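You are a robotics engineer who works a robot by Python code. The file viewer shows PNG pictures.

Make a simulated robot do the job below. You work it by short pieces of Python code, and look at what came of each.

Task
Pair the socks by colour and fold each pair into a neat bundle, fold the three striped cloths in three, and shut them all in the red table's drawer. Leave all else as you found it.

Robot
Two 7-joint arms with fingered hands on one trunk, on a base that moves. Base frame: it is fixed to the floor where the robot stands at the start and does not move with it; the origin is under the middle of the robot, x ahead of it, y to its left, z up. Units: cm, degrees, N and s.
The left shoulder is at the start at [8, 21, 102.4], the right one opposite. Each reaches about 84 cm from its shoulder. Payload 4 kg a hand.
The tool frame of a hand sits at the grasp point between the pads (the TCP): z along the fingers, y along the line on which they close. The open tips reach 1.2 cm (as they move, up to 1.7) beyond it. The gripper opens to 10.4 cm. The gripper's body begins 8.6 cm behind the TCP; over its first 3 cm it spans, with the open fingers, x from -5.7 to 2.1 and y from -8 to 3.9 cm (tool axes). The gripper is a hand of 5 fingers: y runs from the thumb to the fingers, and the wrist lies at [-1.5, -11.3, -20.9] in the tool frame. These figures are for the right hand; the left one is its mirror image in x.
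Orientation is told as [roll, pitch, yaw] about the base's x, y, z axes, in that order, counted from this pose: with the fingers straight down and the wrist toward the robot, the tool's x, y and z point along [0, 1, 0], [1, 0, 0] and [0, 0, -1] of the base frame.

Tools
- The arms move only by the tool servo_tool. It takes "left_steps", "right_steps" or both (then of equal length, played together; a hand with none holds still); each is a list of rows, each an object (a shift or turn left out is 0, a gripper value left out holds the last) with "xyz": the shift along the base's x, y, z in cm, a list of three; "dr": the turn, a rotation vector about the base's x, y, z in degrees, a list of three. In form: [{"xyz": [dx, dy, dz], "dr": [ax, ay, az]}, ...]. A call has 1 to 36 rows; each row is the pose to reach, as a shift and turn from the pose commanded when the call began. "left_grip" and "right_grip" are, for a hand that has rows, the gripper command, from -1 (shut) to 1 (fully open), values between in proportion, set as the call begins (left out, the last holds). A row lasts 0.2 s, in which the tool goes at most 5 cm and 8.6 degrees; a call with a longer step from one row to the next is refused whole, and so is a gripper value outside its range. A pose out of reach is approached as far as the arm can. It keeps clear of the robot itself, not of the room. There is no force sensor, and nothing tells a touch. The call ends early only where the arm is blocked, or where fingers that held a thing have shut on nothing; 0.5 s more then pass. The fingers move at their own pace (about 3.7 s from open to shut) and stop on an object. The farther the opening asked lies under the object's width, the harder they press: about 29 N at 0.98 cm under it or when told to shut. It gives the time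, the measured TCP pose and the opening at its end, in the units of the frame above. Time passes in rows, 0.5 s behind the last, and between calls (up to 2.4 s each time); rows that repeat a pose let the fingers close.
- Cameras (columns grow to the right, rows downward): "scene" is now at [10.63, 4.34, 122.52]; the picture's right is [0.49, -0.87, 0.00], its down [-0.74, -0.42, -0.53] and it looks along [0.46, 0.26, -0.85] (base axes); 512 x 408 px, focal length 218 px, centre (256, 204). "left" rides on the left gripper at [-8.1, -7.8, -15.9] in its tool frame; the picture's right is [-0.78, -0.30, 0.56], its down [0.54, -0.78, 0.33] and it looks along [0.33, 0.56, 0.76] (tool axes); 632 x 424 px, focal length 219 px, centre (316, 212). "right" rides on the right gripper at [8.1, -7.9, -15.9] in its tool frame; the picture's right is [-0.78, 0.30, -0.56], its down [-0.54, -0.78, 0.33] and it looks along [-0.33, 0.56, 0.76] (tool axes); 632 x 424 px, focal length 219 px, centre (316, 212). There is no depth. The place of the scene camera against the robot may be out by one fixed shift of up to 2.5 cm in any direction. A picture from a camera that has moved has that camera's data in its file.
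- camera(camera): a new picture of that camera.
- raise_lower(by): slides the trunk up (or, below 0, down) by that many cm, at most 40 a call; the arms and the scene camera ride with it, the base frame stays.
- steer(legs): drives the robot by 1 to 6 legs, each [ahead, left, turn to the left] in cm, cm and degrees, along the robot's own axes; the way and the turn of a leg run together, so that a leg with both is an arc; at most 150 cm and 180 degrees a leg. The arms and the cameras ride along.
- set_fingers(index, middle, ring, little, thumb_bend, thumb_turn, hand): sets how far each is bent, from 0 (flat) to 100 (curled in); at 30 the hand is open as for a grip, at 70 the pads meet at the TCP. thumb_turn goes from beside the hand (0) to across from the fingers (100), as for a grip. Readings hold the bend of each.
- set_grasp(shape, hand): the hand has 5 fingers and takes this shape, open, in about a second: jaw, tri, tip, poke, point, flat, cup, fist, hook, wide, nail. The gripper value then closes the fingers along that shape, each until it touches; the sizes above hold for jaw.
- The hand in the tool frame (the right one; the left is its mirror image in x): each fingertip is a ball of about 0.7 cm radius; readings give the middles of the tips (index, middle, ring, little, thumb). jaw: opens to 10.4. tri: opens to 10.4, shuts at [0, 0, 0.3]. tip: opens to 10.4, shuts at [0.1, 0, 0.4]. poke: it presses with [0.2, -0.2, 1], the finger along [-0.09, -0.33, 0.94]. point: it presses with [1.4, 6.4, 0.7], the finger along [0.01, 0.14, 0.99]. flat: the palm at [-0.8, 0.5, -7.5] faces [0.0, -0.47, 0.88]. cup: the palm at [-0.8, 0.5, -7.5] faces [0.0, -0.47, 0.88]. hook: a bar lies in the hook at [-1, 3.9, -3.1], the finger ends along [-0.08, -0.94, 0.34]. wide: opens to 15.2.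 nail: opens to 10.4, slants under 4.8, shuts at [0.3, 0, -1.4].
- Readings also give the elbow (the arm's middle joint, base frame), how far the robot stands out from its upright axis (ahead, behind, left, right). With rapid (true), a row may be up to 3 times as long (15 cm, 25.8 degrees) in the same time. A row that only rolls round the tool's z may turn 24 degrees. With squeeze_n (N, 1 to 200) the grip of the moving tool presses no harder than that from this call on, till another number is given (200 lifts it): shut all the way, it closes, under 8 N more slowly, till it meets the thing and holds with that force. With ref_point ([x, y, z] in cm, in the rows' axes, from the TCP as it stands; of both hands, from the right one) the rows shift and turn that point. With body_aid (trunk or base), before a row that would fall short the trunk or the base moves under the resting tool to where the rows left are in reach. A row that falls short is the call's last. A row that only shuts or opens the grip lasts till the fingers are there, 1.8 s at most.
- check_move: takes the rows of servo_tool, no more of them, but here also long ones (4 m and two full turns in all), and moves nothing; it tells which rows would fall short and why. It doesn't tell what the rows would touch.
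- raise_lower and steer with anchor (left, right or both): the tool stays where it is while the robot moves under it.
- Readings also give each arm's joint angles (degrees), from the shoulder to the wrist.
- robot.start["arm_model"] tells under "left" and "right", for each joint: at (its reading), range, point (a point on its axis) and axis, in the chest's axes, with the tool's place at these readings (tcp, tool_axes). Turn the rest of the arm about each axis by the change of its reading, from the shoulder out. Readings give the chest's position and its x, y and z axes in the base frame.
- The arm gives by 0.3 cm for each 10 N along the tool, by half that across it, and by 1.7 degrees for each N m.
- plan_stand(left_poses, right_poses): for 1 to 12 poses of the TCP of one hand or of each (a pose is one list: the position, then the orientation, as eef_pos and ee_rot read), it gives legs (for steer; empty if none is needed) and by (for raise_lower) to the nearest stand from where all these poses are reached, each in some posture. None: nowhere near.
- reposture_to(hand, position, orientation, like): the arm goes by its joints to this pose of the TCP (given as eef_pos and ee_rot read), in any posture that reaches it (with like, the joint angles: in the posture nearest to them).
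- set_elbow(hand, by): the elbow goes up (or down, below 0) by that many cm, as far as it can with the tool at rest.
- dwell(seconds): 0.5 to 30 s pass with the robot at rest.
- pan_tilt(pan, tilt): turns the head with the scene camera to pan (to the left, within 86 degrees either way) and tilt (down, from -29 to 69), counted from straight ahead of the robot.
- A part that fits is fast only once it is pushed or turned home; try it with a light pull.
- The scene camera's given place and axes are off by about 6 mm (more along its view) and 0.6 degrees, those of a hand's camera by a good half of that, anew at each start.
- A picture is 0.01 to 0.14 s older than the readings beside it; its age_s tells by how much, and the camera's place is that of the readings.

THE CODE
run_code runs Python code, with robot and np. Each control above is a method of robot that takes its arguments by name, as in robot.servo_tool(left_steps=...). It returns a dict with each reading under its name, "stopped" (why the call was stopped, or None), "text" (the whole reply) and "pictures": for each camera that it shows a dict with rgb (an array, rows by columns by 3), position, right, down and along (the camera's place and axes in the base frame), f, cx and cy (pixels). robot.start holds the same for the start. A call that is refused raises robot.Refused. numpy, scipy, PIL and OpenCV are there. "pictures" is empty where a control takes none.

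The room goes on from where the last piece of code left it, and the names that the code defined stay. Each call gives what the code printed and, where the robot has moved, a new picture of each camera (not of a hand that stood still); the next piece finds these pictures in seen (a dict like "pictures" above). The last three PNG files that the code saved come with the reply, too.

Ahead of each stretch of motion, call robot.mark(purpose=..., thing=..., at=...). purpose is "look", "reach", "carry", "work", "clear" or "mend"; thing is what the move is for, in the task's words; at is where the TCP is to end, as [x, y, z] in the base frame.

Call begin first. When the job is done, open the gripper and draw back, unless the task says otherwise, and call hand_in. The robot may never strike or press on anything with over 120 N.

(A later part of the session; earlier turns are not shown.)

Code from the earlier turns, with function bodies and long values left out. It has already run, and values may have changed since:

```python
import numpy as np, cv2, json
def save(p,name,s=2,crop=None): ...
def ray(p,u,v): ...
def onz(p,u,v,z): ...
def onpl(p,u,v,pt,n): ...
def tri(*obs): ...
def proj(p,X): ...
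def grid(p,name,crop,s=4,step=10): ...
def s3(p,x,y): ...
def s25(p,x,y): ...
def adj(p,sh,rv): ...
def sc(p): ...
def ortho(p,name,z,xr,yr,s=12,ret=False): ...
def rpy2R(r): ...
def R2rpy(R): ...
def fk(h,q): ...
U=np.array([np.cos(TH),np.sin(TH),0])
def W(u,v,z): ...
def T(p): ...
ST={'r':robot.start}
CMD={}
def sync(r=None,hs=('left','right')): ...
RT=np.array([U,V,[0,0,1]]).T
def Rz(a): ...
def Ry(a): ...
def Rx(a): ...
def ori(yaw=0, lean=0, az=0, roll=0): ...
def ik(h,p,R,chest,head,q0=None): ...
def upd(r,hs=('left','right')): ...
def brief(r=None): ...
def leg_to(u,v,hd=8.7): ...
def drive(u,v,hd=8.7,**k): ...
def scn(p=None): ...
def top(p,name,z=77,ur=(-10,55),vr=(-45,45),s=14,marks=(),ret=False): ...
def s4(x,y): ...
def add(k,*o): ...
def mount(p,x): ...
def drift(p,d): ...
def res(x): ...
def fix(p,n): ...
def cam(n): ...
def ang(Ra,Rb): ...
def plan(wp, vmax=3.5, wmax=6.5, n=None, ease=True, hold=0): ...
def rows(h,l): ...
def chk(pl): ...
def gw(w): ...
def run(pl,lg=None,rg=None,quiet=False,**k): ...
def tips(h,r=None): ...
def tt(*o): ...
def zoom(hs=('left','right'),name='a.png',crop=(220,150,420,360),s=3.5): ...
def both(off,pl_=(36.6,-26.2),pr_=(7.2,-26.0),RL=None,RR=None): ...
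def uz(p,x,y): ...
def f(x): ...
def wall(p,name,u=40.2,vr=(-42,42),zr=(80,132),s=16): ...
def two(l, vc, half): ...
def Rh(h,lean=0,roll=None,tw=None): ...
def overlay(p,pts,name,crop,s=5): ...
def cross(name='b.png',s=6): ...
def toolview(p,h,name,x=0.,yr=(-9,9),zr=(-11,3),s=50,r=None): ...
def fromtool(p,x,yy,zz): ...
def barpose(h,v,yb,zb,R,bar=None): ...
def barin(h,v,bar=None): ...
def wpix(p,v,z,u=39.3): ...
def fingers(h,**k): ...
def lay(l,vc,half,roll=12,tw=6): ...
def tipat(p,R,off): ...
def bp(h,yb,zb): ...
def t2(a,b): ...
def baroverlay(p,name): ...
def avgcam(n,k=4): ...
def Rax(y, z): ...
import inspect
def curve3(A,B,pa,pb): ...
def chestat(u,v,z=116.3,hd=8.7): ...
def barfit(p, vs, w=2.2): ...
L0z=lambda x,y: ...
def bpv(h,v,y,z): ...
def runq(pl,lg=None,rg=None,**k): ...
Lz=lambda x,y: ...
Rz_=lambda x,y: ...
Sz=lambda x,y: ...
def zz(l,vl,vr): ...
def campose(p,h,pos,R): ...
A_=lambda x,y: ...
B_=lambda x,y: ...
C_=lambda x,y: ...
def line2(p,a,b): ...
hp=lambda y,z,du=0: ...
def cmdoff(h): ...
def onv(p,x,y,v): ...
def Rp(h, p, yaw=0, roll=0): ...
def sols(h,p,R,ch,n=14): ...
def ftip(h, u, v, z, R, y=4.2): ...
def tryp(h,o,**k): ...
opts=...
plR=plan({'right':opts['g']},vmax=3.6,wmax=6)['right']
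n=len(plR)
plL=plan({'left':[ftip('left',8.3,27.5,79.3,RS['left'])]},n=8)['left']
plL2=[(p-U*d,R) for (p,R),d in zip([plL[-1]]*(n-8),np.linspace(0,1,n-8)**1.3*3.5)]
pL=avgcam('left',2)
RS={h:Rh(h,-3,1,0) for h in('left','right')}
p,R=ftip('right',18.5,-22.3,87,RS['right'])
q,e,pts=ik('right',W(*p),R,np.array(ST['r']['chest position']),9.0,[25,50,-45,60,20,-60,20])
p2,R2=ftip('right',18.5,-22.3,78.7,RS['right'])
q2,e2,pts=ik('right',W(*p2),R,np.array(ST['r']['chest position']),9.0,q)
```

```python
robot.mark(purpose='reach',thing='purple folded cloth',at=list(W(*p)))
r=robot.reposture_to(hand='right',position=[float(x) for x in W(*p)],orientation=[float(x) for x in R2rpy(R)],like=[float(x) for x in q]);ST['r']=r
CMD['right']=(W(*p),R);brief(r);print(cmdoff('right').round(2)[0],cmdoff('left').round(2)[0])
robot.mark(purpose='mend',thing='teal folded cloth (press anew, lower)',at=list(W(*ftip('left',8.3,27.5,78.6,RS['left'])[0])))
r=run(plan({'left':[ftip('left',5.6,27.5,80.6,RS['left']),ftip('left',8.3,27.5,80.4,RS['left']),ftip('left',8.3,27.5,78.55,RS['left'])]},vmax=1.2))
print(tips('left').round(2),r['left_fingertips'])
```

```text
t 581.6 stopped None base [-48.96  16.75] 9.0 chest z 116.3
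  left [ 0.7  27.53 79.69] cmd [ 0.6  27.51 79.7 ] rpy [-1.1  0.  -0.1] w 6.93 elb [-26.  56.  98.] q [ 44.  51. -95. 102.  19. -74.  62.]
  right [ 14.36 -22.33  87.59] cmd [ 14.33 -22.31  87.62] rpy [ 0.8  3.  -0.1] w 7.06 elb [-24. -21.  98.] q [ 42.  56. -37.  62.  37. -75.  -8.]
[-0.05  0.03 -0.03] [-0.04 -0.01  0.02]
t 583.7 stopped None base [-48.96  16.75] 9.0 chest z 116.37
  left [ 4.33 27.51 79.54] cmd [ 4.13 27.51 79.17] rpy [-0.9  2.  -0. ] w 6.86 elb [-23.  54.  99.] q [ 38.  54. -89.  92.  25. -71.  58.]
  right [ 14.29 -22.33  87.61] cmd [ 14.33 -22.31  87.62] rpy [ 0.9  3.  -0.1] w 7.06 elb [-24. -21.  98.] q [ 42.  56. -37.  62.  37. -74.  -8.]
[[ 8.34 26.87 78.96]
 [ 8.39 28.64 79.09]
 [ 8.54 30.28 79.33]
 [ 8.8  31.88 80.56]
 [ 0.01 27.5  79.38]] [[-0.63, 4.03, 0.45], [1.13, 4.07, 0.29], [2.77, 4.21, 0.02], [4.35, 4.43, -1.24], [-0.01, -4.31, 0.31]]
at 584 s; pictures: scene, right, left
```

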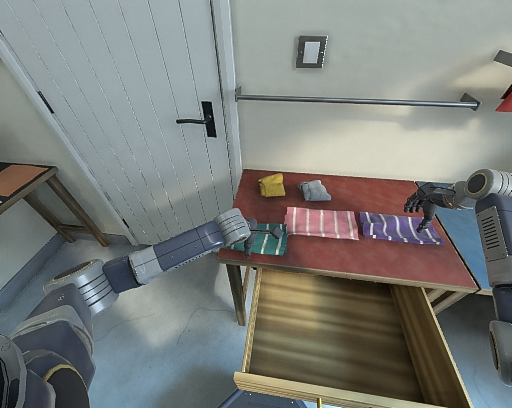

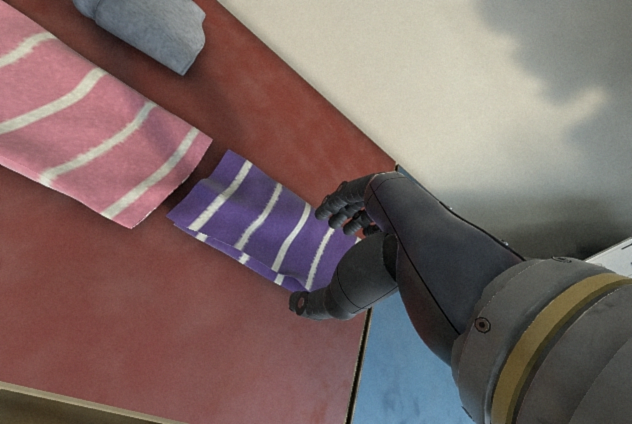

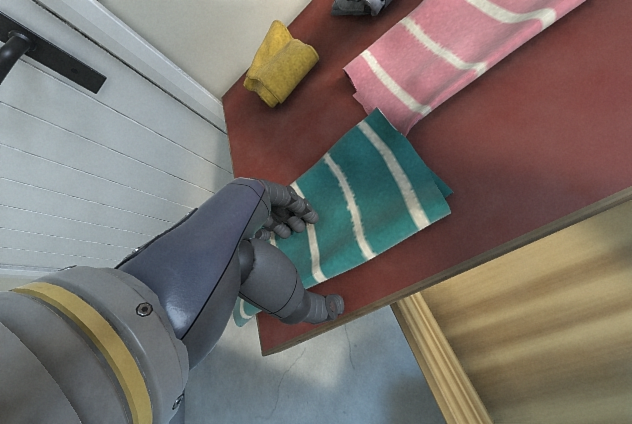

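```python
robot.mark(purpose='carry',thing='teal folded cloth (slide to the table edge)',at=list(W(*ftip('left',1,27.5,78.65,RS['left'])[0])))
r=run(plan({'left':[ftip('left',5,27.5,78.65,RS['left'])]},n=6))
print(tips('left').round(2))
pL=avgcam('left',2);top(pL,'b.png',78.3,(-8,28),(0,44),20);save(pL,'l.png',2.5,(220,80,560,360))
```

```text
t 585.4 stopped None base [-48.95  16.75] 9.0 chest z 116.29
  left [ 1.18 27.55 79.56] cmd [ 0.83 27.51 79.27] rpy [-0.9  1.9  0. ] w 6.8 elb [-25.  55.  98.] q [ 42.  52. -93.  99.  22. -74.  60.]
  right [ 14.34 -22.33  87.63] cmd [ 14.33 -22.31  87.62] rpy [ 0.9  2.9 -0.1] w 7.06 elb [-24. -21.  98.] q [ 42.  56. -37.  62.  37. -75.  -8.]
[[ 5.43 27.   79.07]
 [ 5.26 28.56 79.01]
 [ 5.39 30.32 79.36]
 [ 5.65 31.92 80.58]
 [-3.14 27.53 79.39]]
at 585 s; pictures: scene, left, b.png, l.png
```

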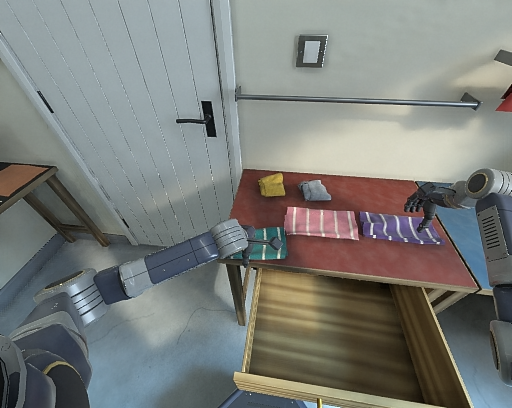

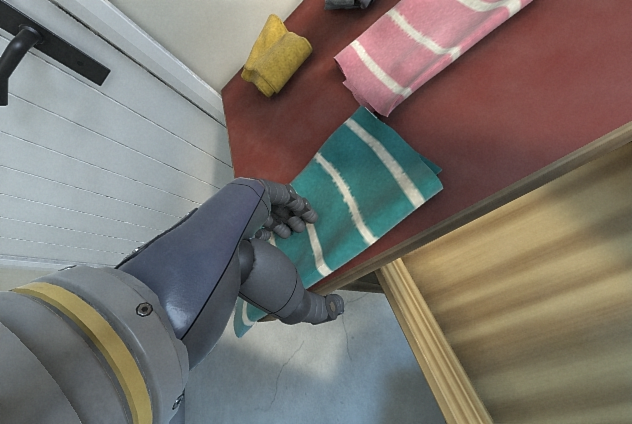

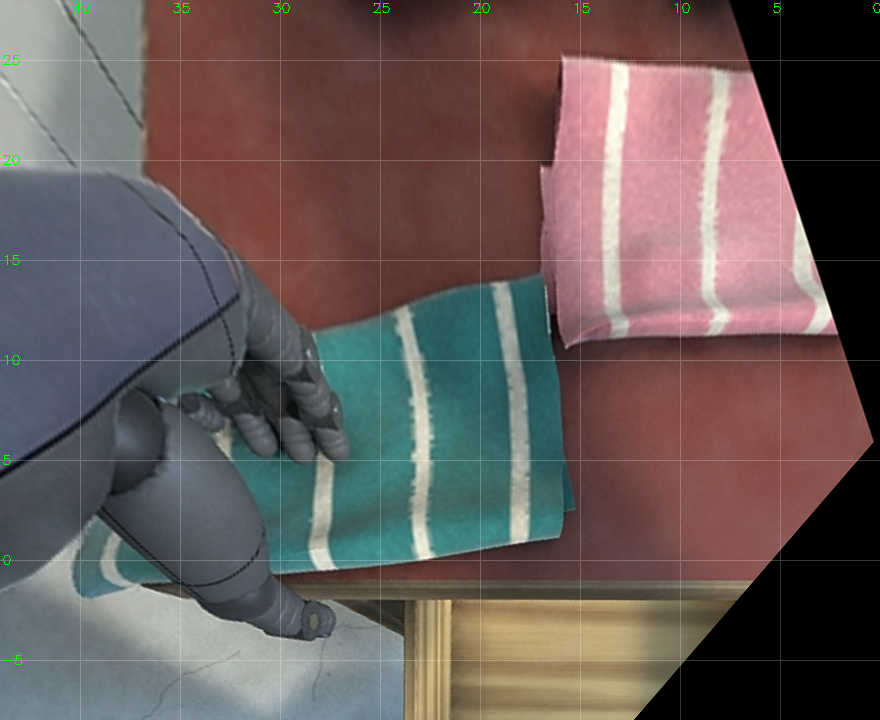

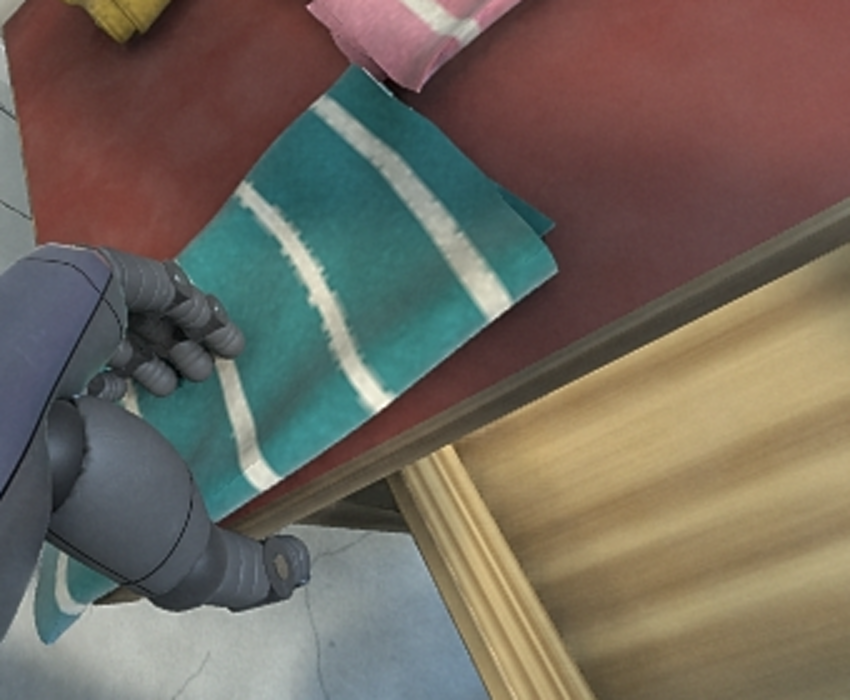

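```python
R1=RT@Rz(-9)@RT.T@RS['left']
plL=plan({'left':[ftip('left',.75,27.2,78.65,R1)]},n=8)['left']
plR=plan({'right':[ftip('right',18.5,-22.3,82.5,RS['right'])]},n=8)['right']
r=run({'left':plL,'right':plR})
print(tips('left').round(2))
pL=avgcam('left',2);top(pL,'b.png',78.3,(-8,28),(0,44),20);save(pL,'l.png',2.5,(220,80,560,360))
```

```text
t 587.4 stopped None base [-48.96  16.75] 9.0 chest z 116.32
  left [-3.11 27.89 79.6 ] cmd [-3.37 27.86 79.27] rpy [-0.9  2.2 -8.7] w 7.0 elb [-28.  58.  98.] q [  51.   52. -100.  108.   24.  -71.   54.]
  right [ 14.32 -22.31  83.09] cmd [ 14.33 -22.31  83.12] rpy [ 0.9  3.  -0.1] w 7.06 elb [-25. -20.  97.] q [ 42.  52. -38.  59.  36. -69. -10.]
[[ 1.04 26.63 79.03]
 [ 1.25 28.33 78.96]
 [ 1.47 29.99 79.37]
 [ 1.97 31.53 80.6 ]
 [-7.38 28.53 79.46]]
at 588 s; pictures: scene, right, left, b.png, l.png
```

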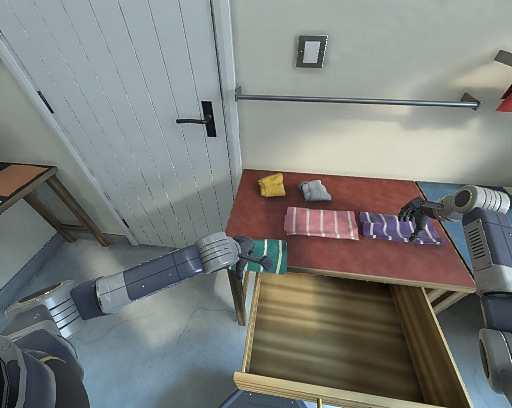

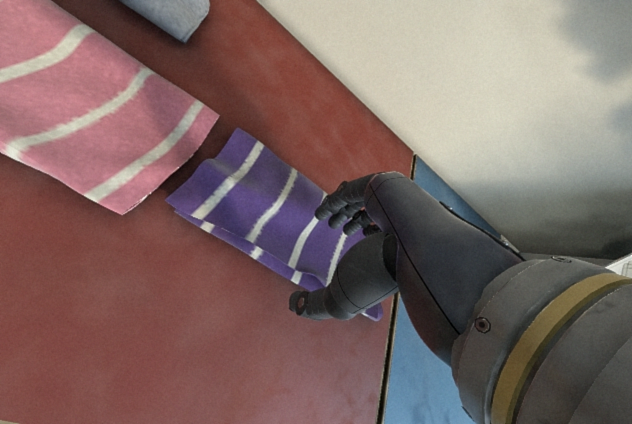

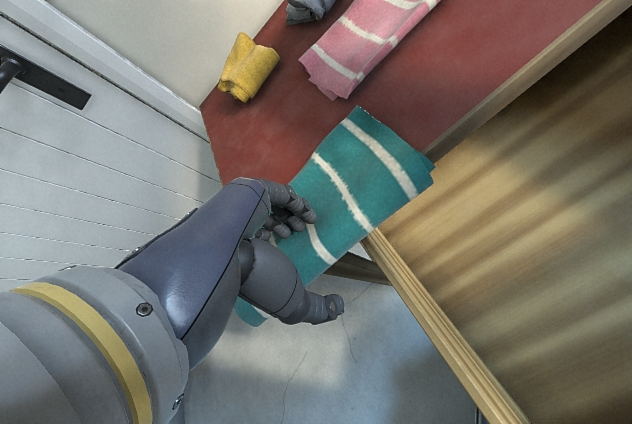

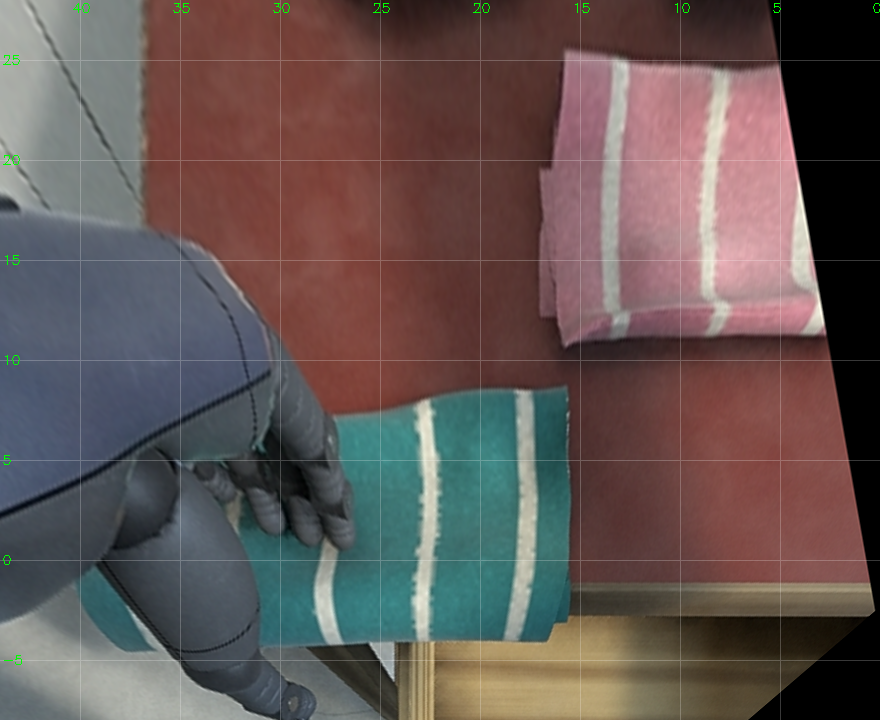

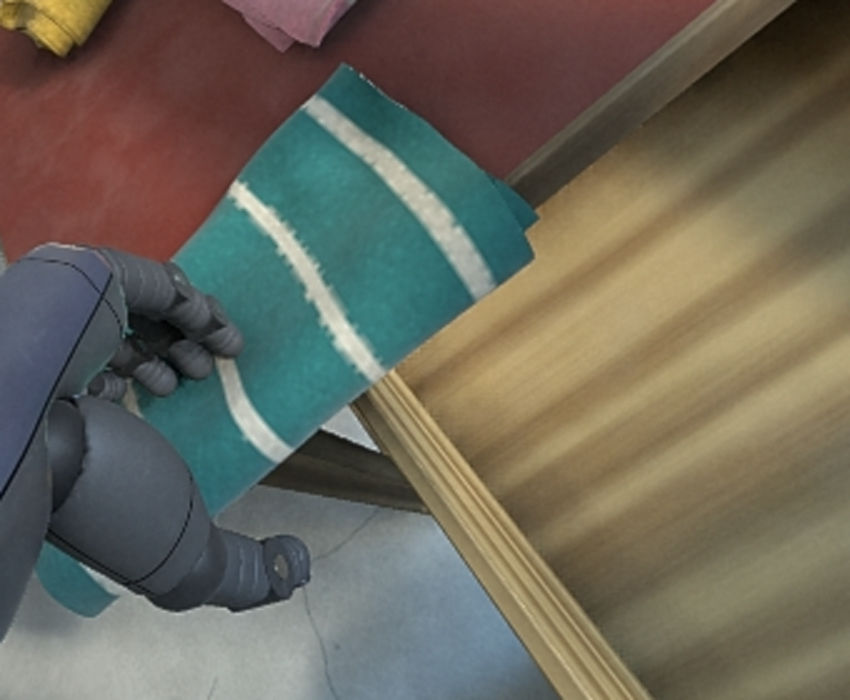

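```python
ps=avgcam('scene',4);save(ps,'s.png',10,(215,232,305,292))
top(ps,'a.png',78.3,(-8,28),(0,44),20)
```

```text
at 588 s; pictures: s.png, a.png
```

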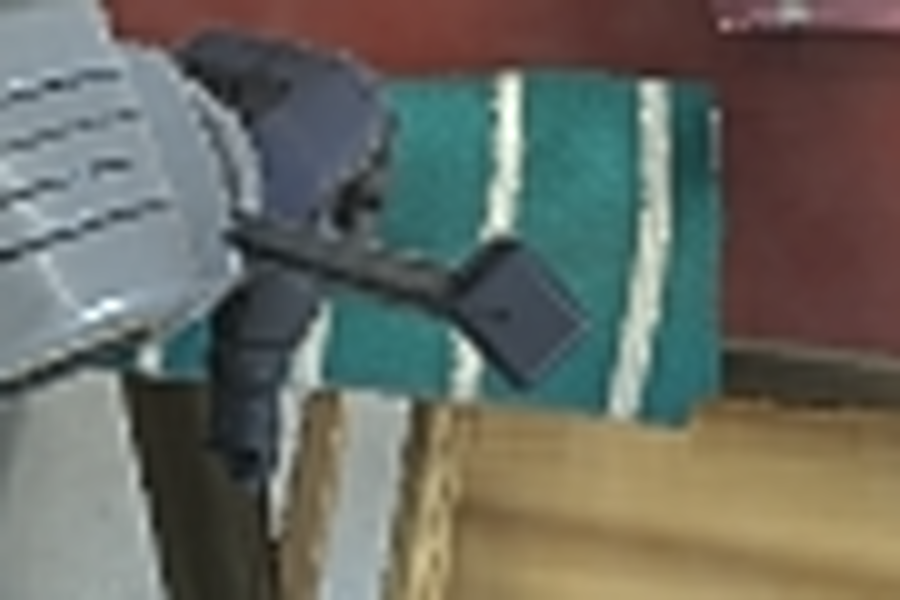

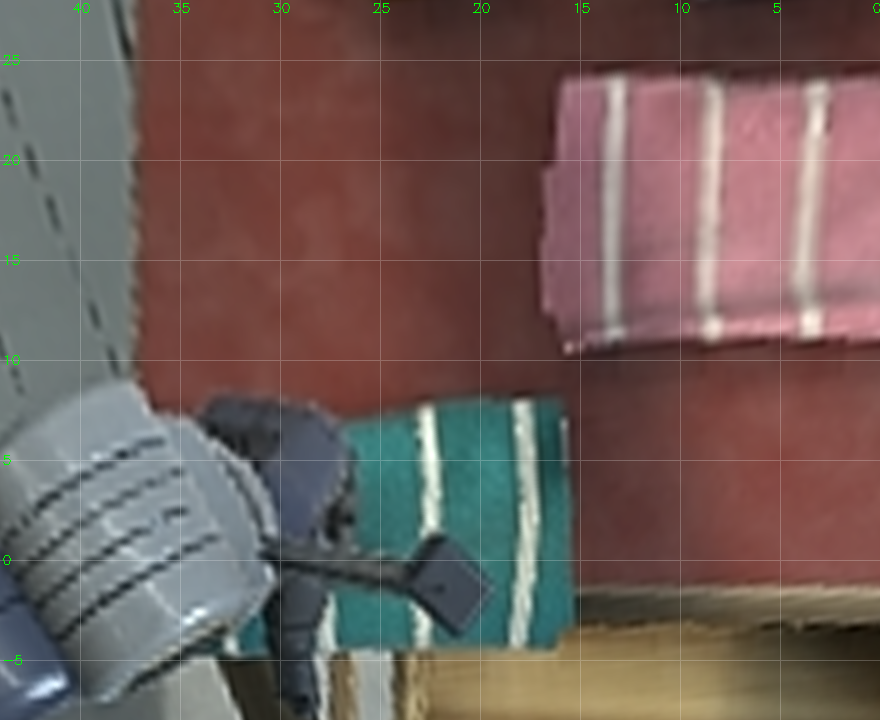

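```python
robot.mark(purpose='reach',thing='purple folded cloth',at=list(W(*ftip('right',18.5,-22.7,78.7,RS['right'])[0])))
plL=plan({'left':[ftip('left',.1,27.2,78.7,R1)]},n=3)['left']
plL+= [(plL[-1][0]+np.array([0,0,dz]),plL[-1][1]) for dz in(.7,2,4,6)]
plR=plan({'right':[ftip('right',18.5,-22.7,78.7,RS['right'])]},n=7)['right']
r=run({'left':plL,'right':plR})
print(tips('right').round(2))
robot.mark(purpose='carry',thing='purple folded cloth (slide to the table edge)',at=list(W(*ftip('right',.5,-24.5,78.7,RS['right'])[0])))
plR=plan({'right':[ftip('right',8.5,-24.3,78.7,RS['right'])]},n=11)['right']
plL=plan({'left':[((-4,40,90),Rh('left',15,1,0))]},n=11)['left']
r=run({'left':plL,'right':plR})
print(tips('right').round(2))
pR=avgcam('right',2);ps=avgcam('scene',3);top(pR,'b.png',78.3,(-8,28),(-42,2),20);top(ps,'a.png',78.3,(-8,28),(-42,44),12)
```

```text
t 590.0 stopped None base [-48.96  16.75] 9.0 chest z 116.3
  left [-3.96 27.93 85.35] cmd [-4.02 27.86 85.32] rpy [-1.1  3.1 -8.8] w 6.96 elb [-26.  58. 100.] q [ 48.  57. -92. 114.  32. -80.  54.]
  right [ 14.37 -22.65  79.56] cmd [ 14.33 -22.71  79.32] rpy [0.8 2.5 0. ] w 7.03 elb [-25. -19.  96.] q [ 42.  49. -38.  55.  36. -63. -12.]
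[[ 18.43 -21.96  79.02]
 [ 18.47 -23.76  79.12]
 [ 18.62 -25.47  79.39]
 [ 18.83 -26.88  80.58]
 [ 10.05 -22.65  79.44]]
t 593.5 stopped None base [-48.96  16.75] 9.0 chest z 116.37
  left [-3.96 39.97 89.95] cmd [-4. 40. 90.] rpy [ -1.  -15.1   0.1] w 6.96 elb [-40.  63. 101.] q [  84.   57. -103.  128.   19.  -63.   50.]
  right [  4.43 -24.24  79.6 ] cmd [  4.33 -24.31  79.32] rpy [0.7 2.4 0. ] w 7.13 elb [-33. -18.  91.] q [ 58.  35. -40.  79.  33. -73. -17.]
[[  8.59 -23.71  78.96]
 [  8.6  -25.35  78.96]
 [  8.68 -27.06  79.44]
 [  8.89 -28.46  80.63]
 [  0.12 -24.24  79.47]]
at 593 s; pictures: scene, right, left, b.png, a.png
```

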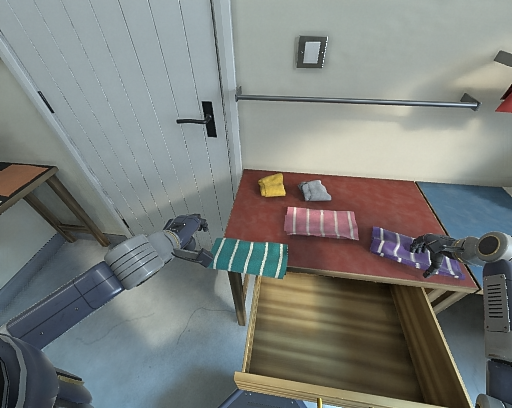

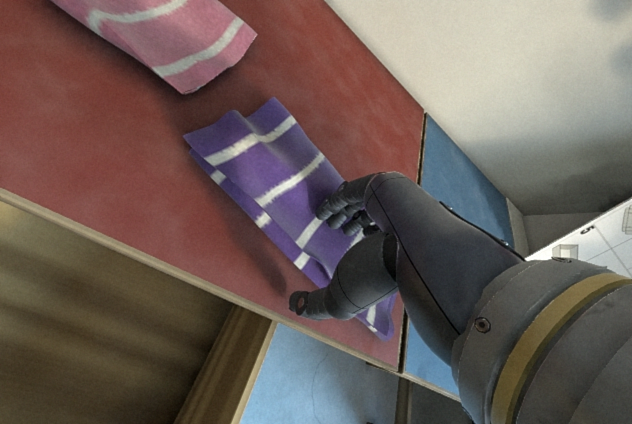

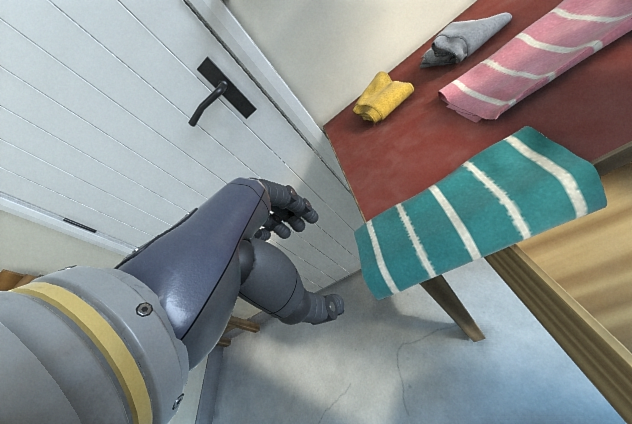

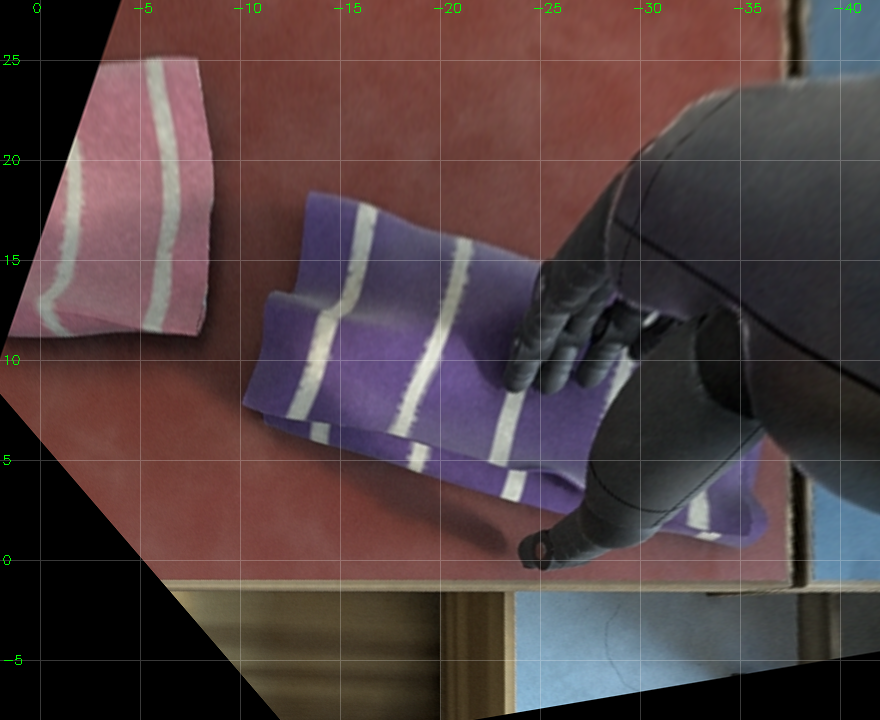

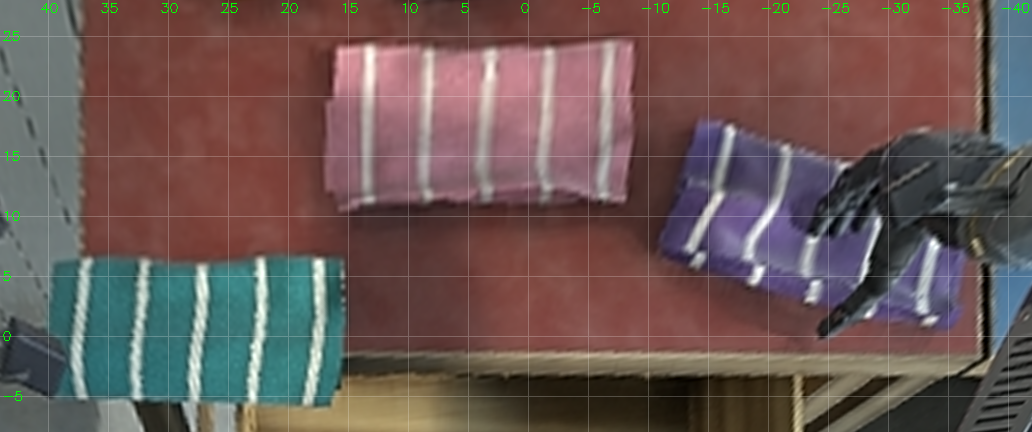

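```python
R2=RT@Rz(20)@RT.T@RS['right']
r=run(plan({'right':[ftip('right',3.5,-24.7,78.62,R2)]},n=9))
print(tips('right').round(2))
pR=avgcam('right',2);ps=avgcam('scene',3);top(pR,'b.png',78.3,(-8,28),(-42,2),20);top(ps,'a.png',78.3,(-8,28),(-42,44),12)
```

```text
t 595.8 stopped None base [-48.96  16.75] 9.0 chest z 116.37
  left [-3.96 39.96 89.96] cmd [-4. 40. 90.] rpy [ -1.  -15.1  -0. ] w 6.96 elb [-40.  63. 101.] q [  84.   57. -103.  128.   19.  -63.   50.]
  right [ -0.27 -26.06  79.54] cmd [ -0.42 -26.13  79.24] rpy [ 0.7  2.3 20. ] w 7.03 elb [-35. -19.  91.] q [ 66.  36. -39.  78.  47. -81. -44.]
[[  3.43 -24.04  79.04]
 [  4.01 -25.7   78.95]
 [  4.68 -27.26  79.38]
 [  5.36 -28.5   80.58]
 [ -4.33 -27.53  79.4 ]]
at 596 s; pictures: scene, right, b.png, a.png
```

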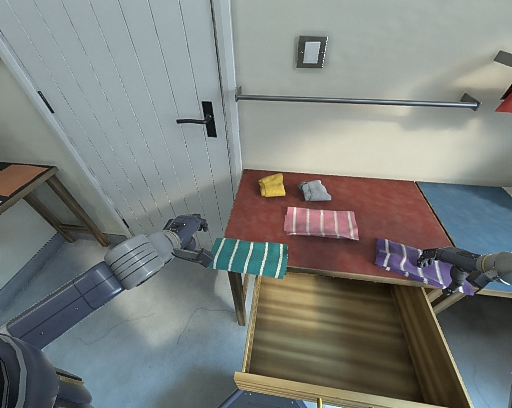

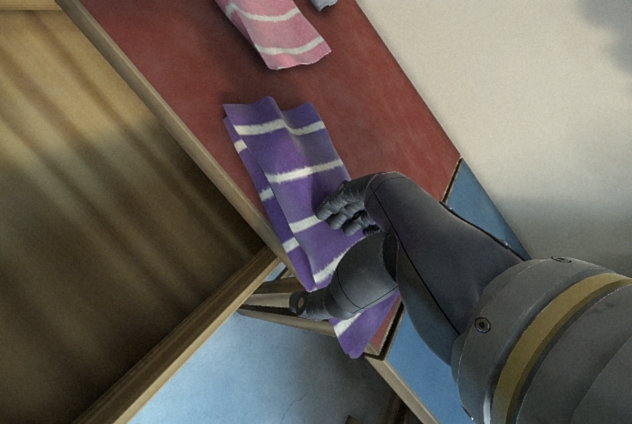

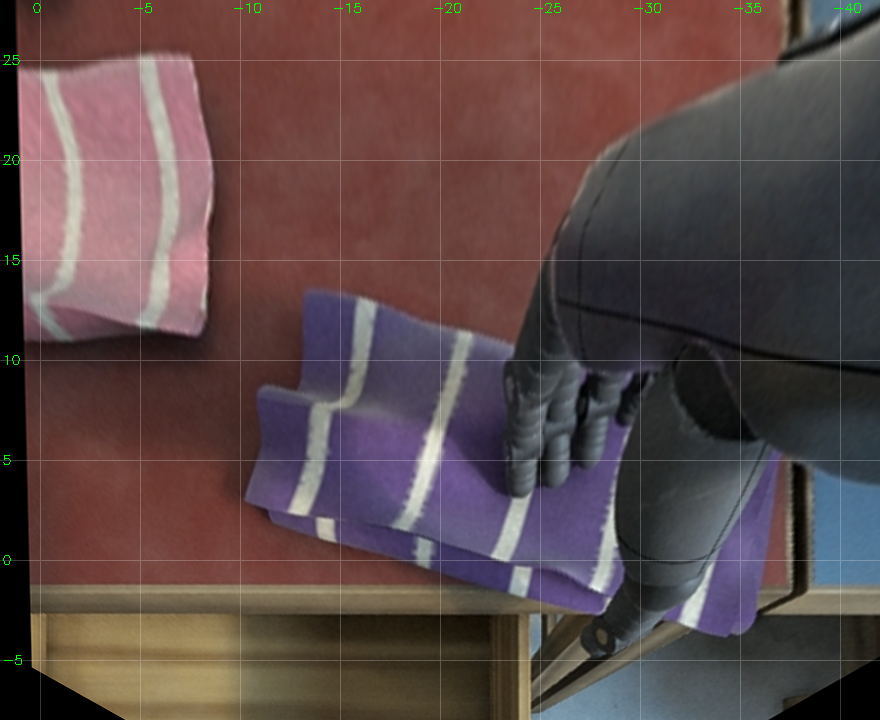

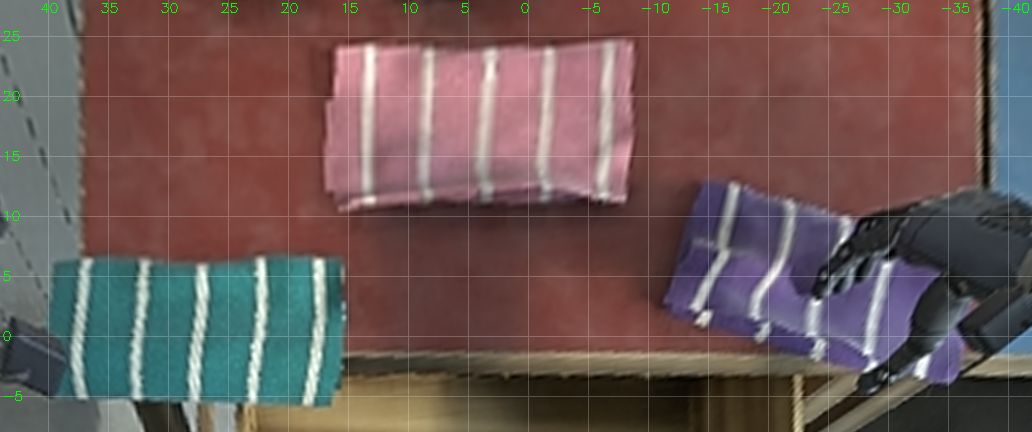

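```python
robot.mark(purpose='mend',thing='purple folded cloth (square it at the edge)',at=list(W(*ftip('right',.3,-17.8,78.65,RS['right'])[0])))
R3=RT@Rz(8)@RT.T@RS['right']
r=run(plan({'right':[ftip('right',1.1,-24.9,78.65,R2)]},n=4),quiet=True)
r=run(plan({'right':[ftip('right',1.3,-24.8,81.5,R2),ftip('right',3.2,-18.5,82,R3),ftip('right',3.8,-17.6,80.6,RS['right']),ftip('right',3.8,-17.6,78.65,RS['right'])]},vmax=1.8))
print(tips('right').round(2))
r=run(plan({'right':[ftip('right',.3,-17.8,78.65,RS['right'])]},n=6))
pR=avgcam('right',2);ps=avgcam('scene',3);top(pR,'b.png',78.3,(-8,28),(-42,2),20);top(ps,'a.png',78.3,(-8,28),(-42,44),12)
```

```text
t 599.9 stopped None base [-48.96  16.75] 9.0 chest z 116.35
  left [-3.99 40.   89.96] cmd [-4. 40. 90.] rpy [ -1.  -15.1   0.1] w 6.96 elb [-40.  63. 100.] q [  84.   57. -103.  128.   19.  -63.   50.]
  right [ -0.32 -17.48  79.63] cmd [ -0.37 -17.61  79.27] rpy [ 0.8  2.6 -0. ] w 7.06 elb [-37. -14.  88.] q [ 62.  22. -44.  96.  25. -78. -12.]
[[  3.85 -16.85  79.11]
 [  3.96 -18.58  79.17]
 [  3.93 -20.3   79.45]
 [  4.14 -21.71  80.64]
 [ -4.64 -17.48  79.52]]
t 601.8 stopped None base [-48.95  16.75] 9.0 chest z 116.34
  left [-3.96 40.   89.95] cmd [-4. 40. 90.] rpy [ -1.  -15.1  -0. ] w 6.96 elb [-40.  63. 100.] q [  84.   57. -102.  128.   20.  -63.   50.]
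  right [ -3.7  -17.75  79.64] cmd [ -3.87 -17.81  79.27] rpy [0.6 2.3 0.1] w 7.03 elb [-39. -11.  87.] q [ 67.  16. -43. 103.  24. -81. -18.]
at 603 s; pictures: scene, right, b.png, a.png
```

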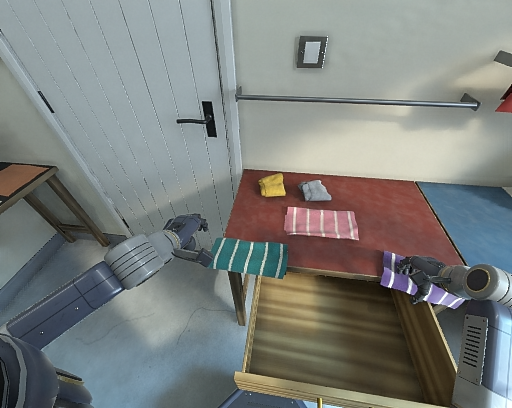

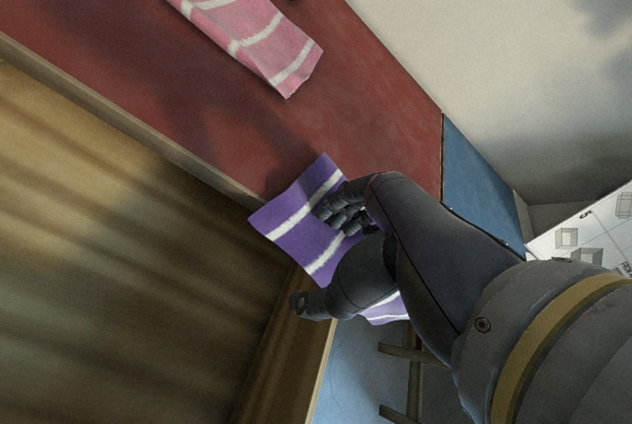

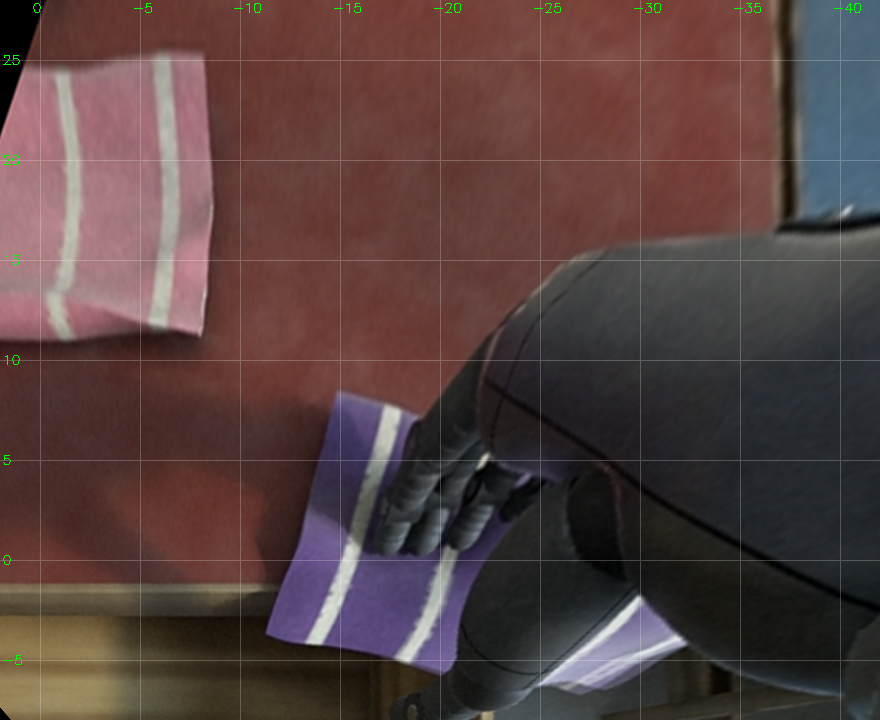

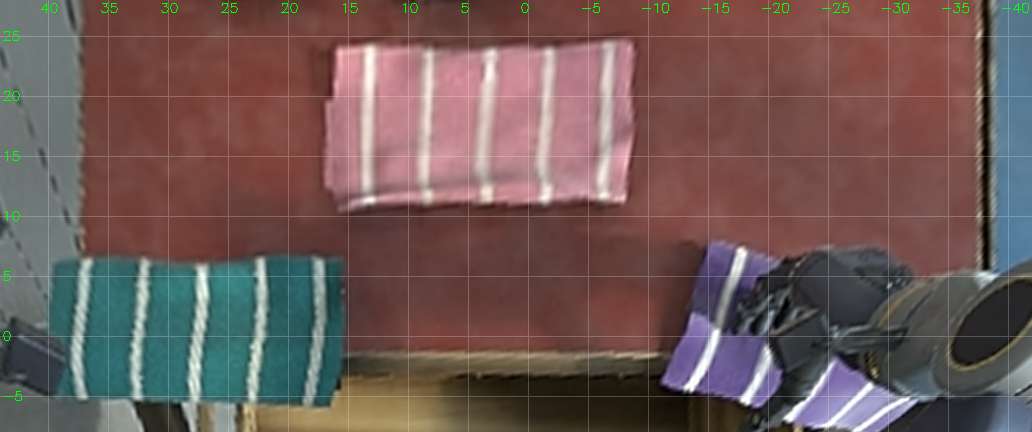

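```python
ps=avgcam('scene',5);save(ps,'s.png',8,(370,235,500,330));save(pR,'r.png',4,(220,130,460,360))
print(tips('right').round(2),ST['r']['right_fingertips'])
```

```text
[[  0.48 -17.1   79.14]
 [  0.48 -18.8   79.07]
 [  0.56 -20.56  79.49]
 [  0.77 -21.96  80.69]
 [ -8.02 -17.75  79.5 ]] [[0.63, 4.19, 0.34], [-1.07, 4.19, 0.39], [-2.82, 4.25, -0.05], [-4.21, 4.41, -1.27], [0.0, -4.31, 0.31]]
at 603 s; pictures: s.png, r.png
```

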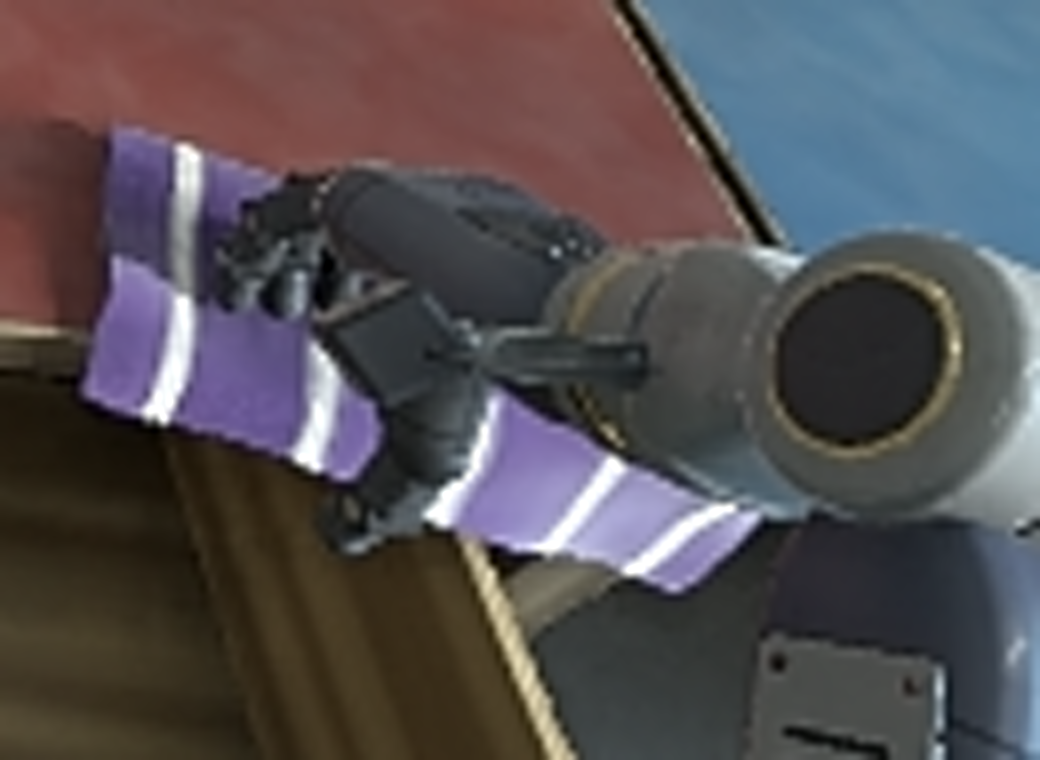

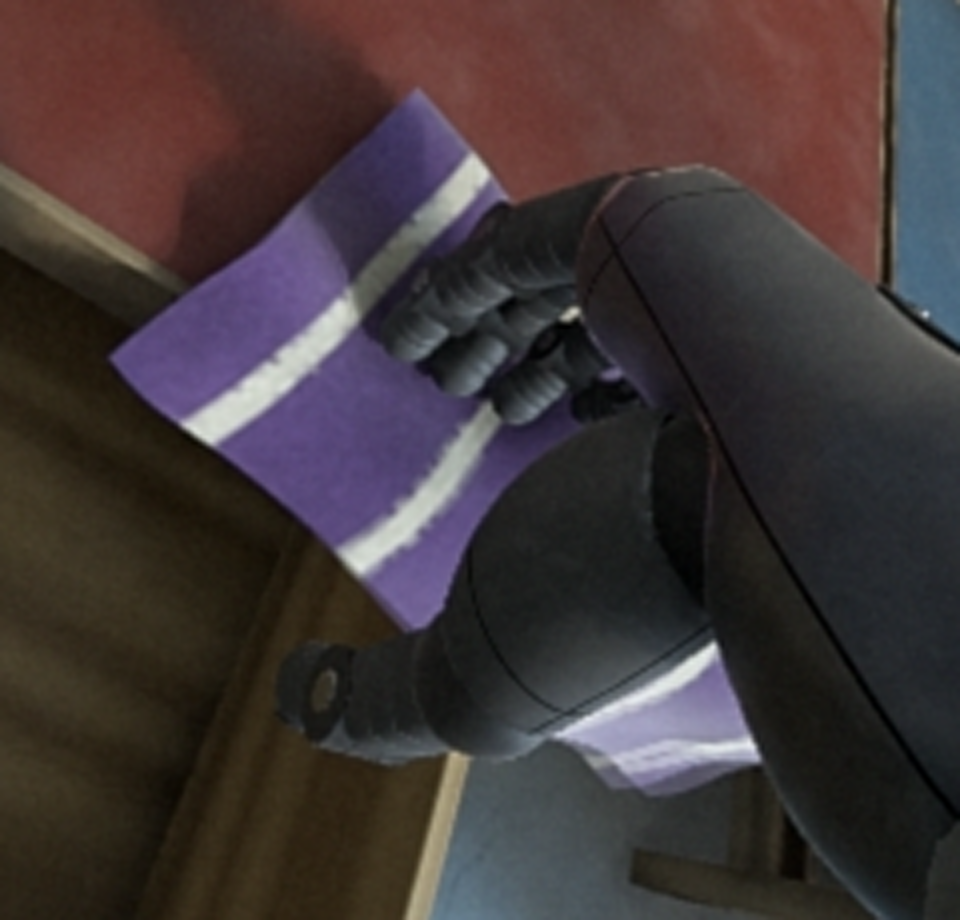

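```python
R4=RT@Rz(12)@RT.T@Rh('right',-3,0,0)
robot.mark(purpose='mend',thing='purple folded cloth (back onto the table)',at=list(W(*ftip('right',3.8,-17.3,78.5,R4)[0])))
r=run(plan({'right':[ftip('right',3.8,-17.3,78.5,R4)]},n=9))
print(tips('right').round(2))
pR=avgcam('right',2);ps=avgcam('scene',4);top(pR,'b.png',78.3,(-10,22),(-42,-4),22);save(ps,'s.png',8,(370,235,500,330))
```

```text
t 605.2 stopped None base [-48.96  16.75] 9.0 chest z 116.36
  left [-3.99 39.99 89.97] cmd [-4. 40. 90.] rpy [ -1.  -15.1  -0. ] w 6.96 elb [-40.  63. 100.] q [  84.   57. -102.  128.   20.  -63.   50.]
  right [ -0.23 -18.11  79.6 ] cmd [ -0.28 -18.17  79.12] rpy [-0.5  2.3 11.9] w 7.03 elb [-37. -15.  89.] q [ 64.  25. -45.  93.  34. -79. -26.]
[[  3.81 -16.67  79.  ]
 [  4.07 -18.3   79.05]
 [  4.51 -20.    79.5 ]
 [  5.   -21.3   80.73]
 [ -4.46 -19.01  79.46]]
at 605 s; pictures: scene, right, b.png, s.png
```

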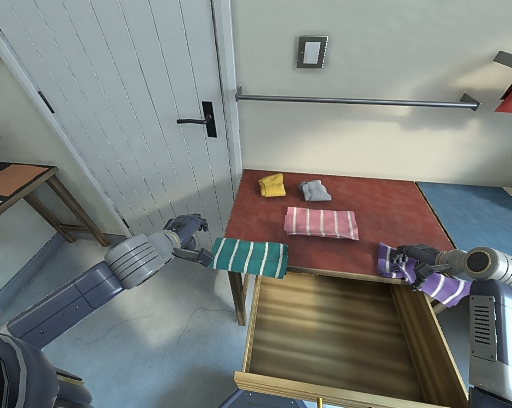

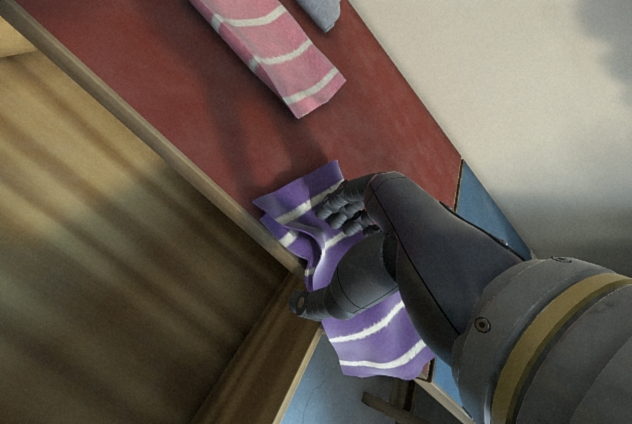

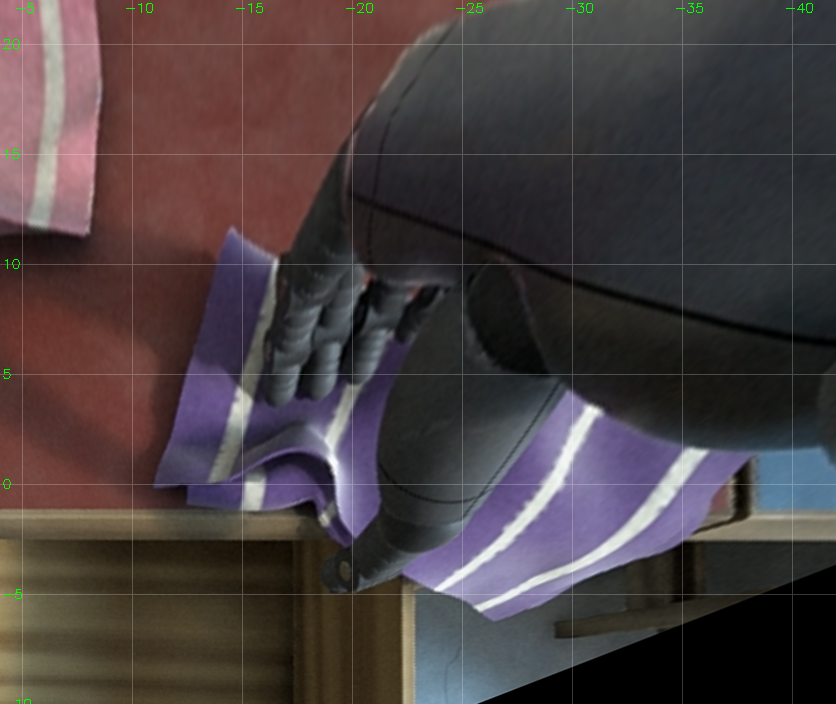

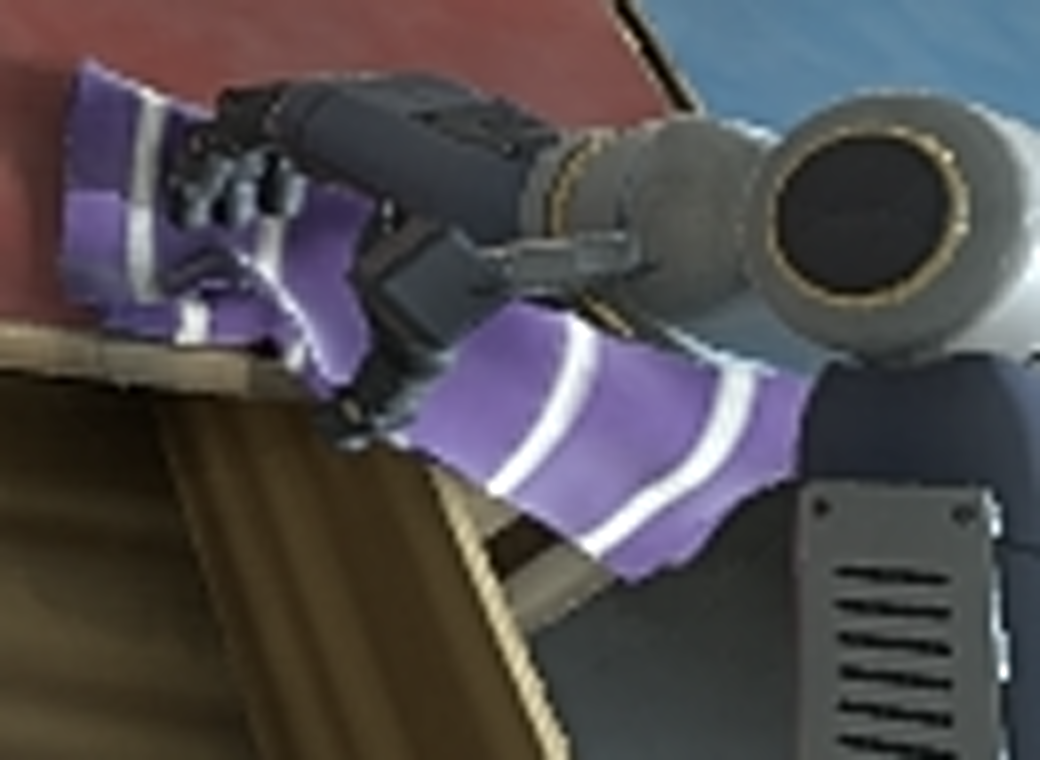

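```python
def Ry_(yaw,lean=-5,roll=3): return RT@Rz(yaw)@RT.T@Rh('right',lean,roll,0)
MID=[-1.07,4.19,.4]
def mp(u,v,z,R): return tipat((u,v,z),R,MID)
path=[mp(4.0,-18.3,78.72,Ry_(y)) for y in(20,40,60,75,88)]+[mp(5,-18.3,78.72,Ry_(100,0,0)),mp(6,-18.3,78.72,Ry_(112,0,0))]
p_=tryp('right',path,wmax=7)
ch=np.array(ST['r']['chest position']);q=None
for p,R in path:
    q,e,pts=ik('right',W(*p),R,ch,9.0,q);print(np.round(p,1),q.round(0),round(e,2))
```

```text
17 right hand would fall short: row 15, 16, 17 (row 15: joint 4 at its end (1 is at the shoulder); short by 0.3 cm and 1.0 degrees; the last pose is in reach with the trunk moved by -15.0 cm; with body_aid the robot looks for a place from which the rows are in re
[ -0.2 -18.7  79.5] [ 62.  31. -43.  86.  42. -83. -33.] 0.0
[  0.2 -20.2  79.5] [ 60.  39. -42.  74.  54. -88. -54.] 0.0
[  1.  -21.4  79.5] [ 55.  48. -42.  60.  62. -94. -74.] 0.0
[  1.9 -22.   79.5] [ 50.  55. -43.  48.  66. -97. -90.] 0.0
[  2.8 -22.4  79.5] [  45.   61.  -44.   36.   67. -100. -104.] 0.0
[  4.7 -22.6  79.1] [  35.   70.  -43.   10.   70. -101. -128.] 0.0
[  6.6 -22.6  79.1] [  29.   74.  -47.    2.   70. -100. -140.] 1.45
at 605 s; pictures: scene
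```

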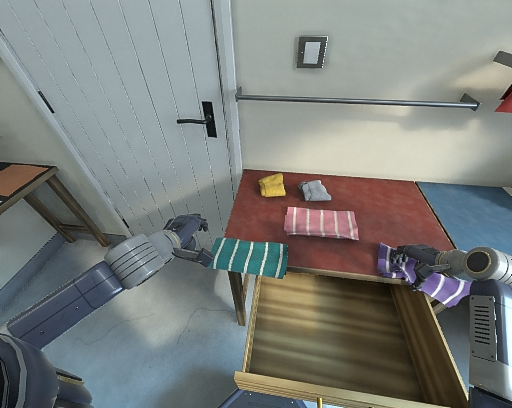

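```python
robot.mark(purpose='mend',thing='purple folded cloth (step over, hand anchored)',at=list(CMD['right'][0]))
r=robot.steer(legs=[leg_to(-48.5,-8)],anchor='right');ST['r']=r
print(r['stopped'],r['text'][:200]);sync(r,['left']);brief(r)
print(tips('right').round(2),cmdoff('right').round(2))
pR=avgcam('right',2);ps=avgcam('scene',4);top(pR,'b.png',78.3,(-10,22),(-42,-4),22);top(ps,'a.png',78.3,(-12,28),(-48,44),11)
```

```text
None t: 610.8
left_eef_pos: [39.66, 39.36, 89.95]
left_ee_rot: [-1.0, -15.1, 8.3]
left_grip_width: 6.96
left_shape: jaw
left_bend: [43.0, 43.0, 43.0, 43.0, 44.0, 99.0]
left_fingertips: [[-0.65, 4.21, 0.37]
t 610.8 stopped None base [-48.31  -8.04] 8.4 chest z 116.33
  left [-3.33 14.84 89.95] cmd [-3.33 14.84 89.95] rpy [ -1.  -15.1  -0.4] w 6.96 elb [-39.  39. 100.] q [  84.   57. -102.  128.   20.  -63.   50.]
  right [ -0.12 -18.2   79.62] cmd [ -0.28 -18.17  79.12] rpy [-0.2  2.  11.8] w 7.06 elb [-34. -36.  88.] q [ 34.  21. -58. 102.   8. -79.  17.]
[[  3.86 -16.75  79.04]
 [  4.29 -18.37  79.06]
 [  4.61 -20.09  79.53]
 [  5.09 -21.41  80.75]
 [ -4.35 -19.08  79.46]] [[ 0.03 -0.14 -0.04]
 [ 0.05 -0.2  -0.06]
 [-0.02 -0.14 -0.03]
 [ 0.01 -0.11 -0.05]
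 [ 0.   -0.08 -0.06]]
at 611 s; pictures: scene, left, b.png, a.png
```

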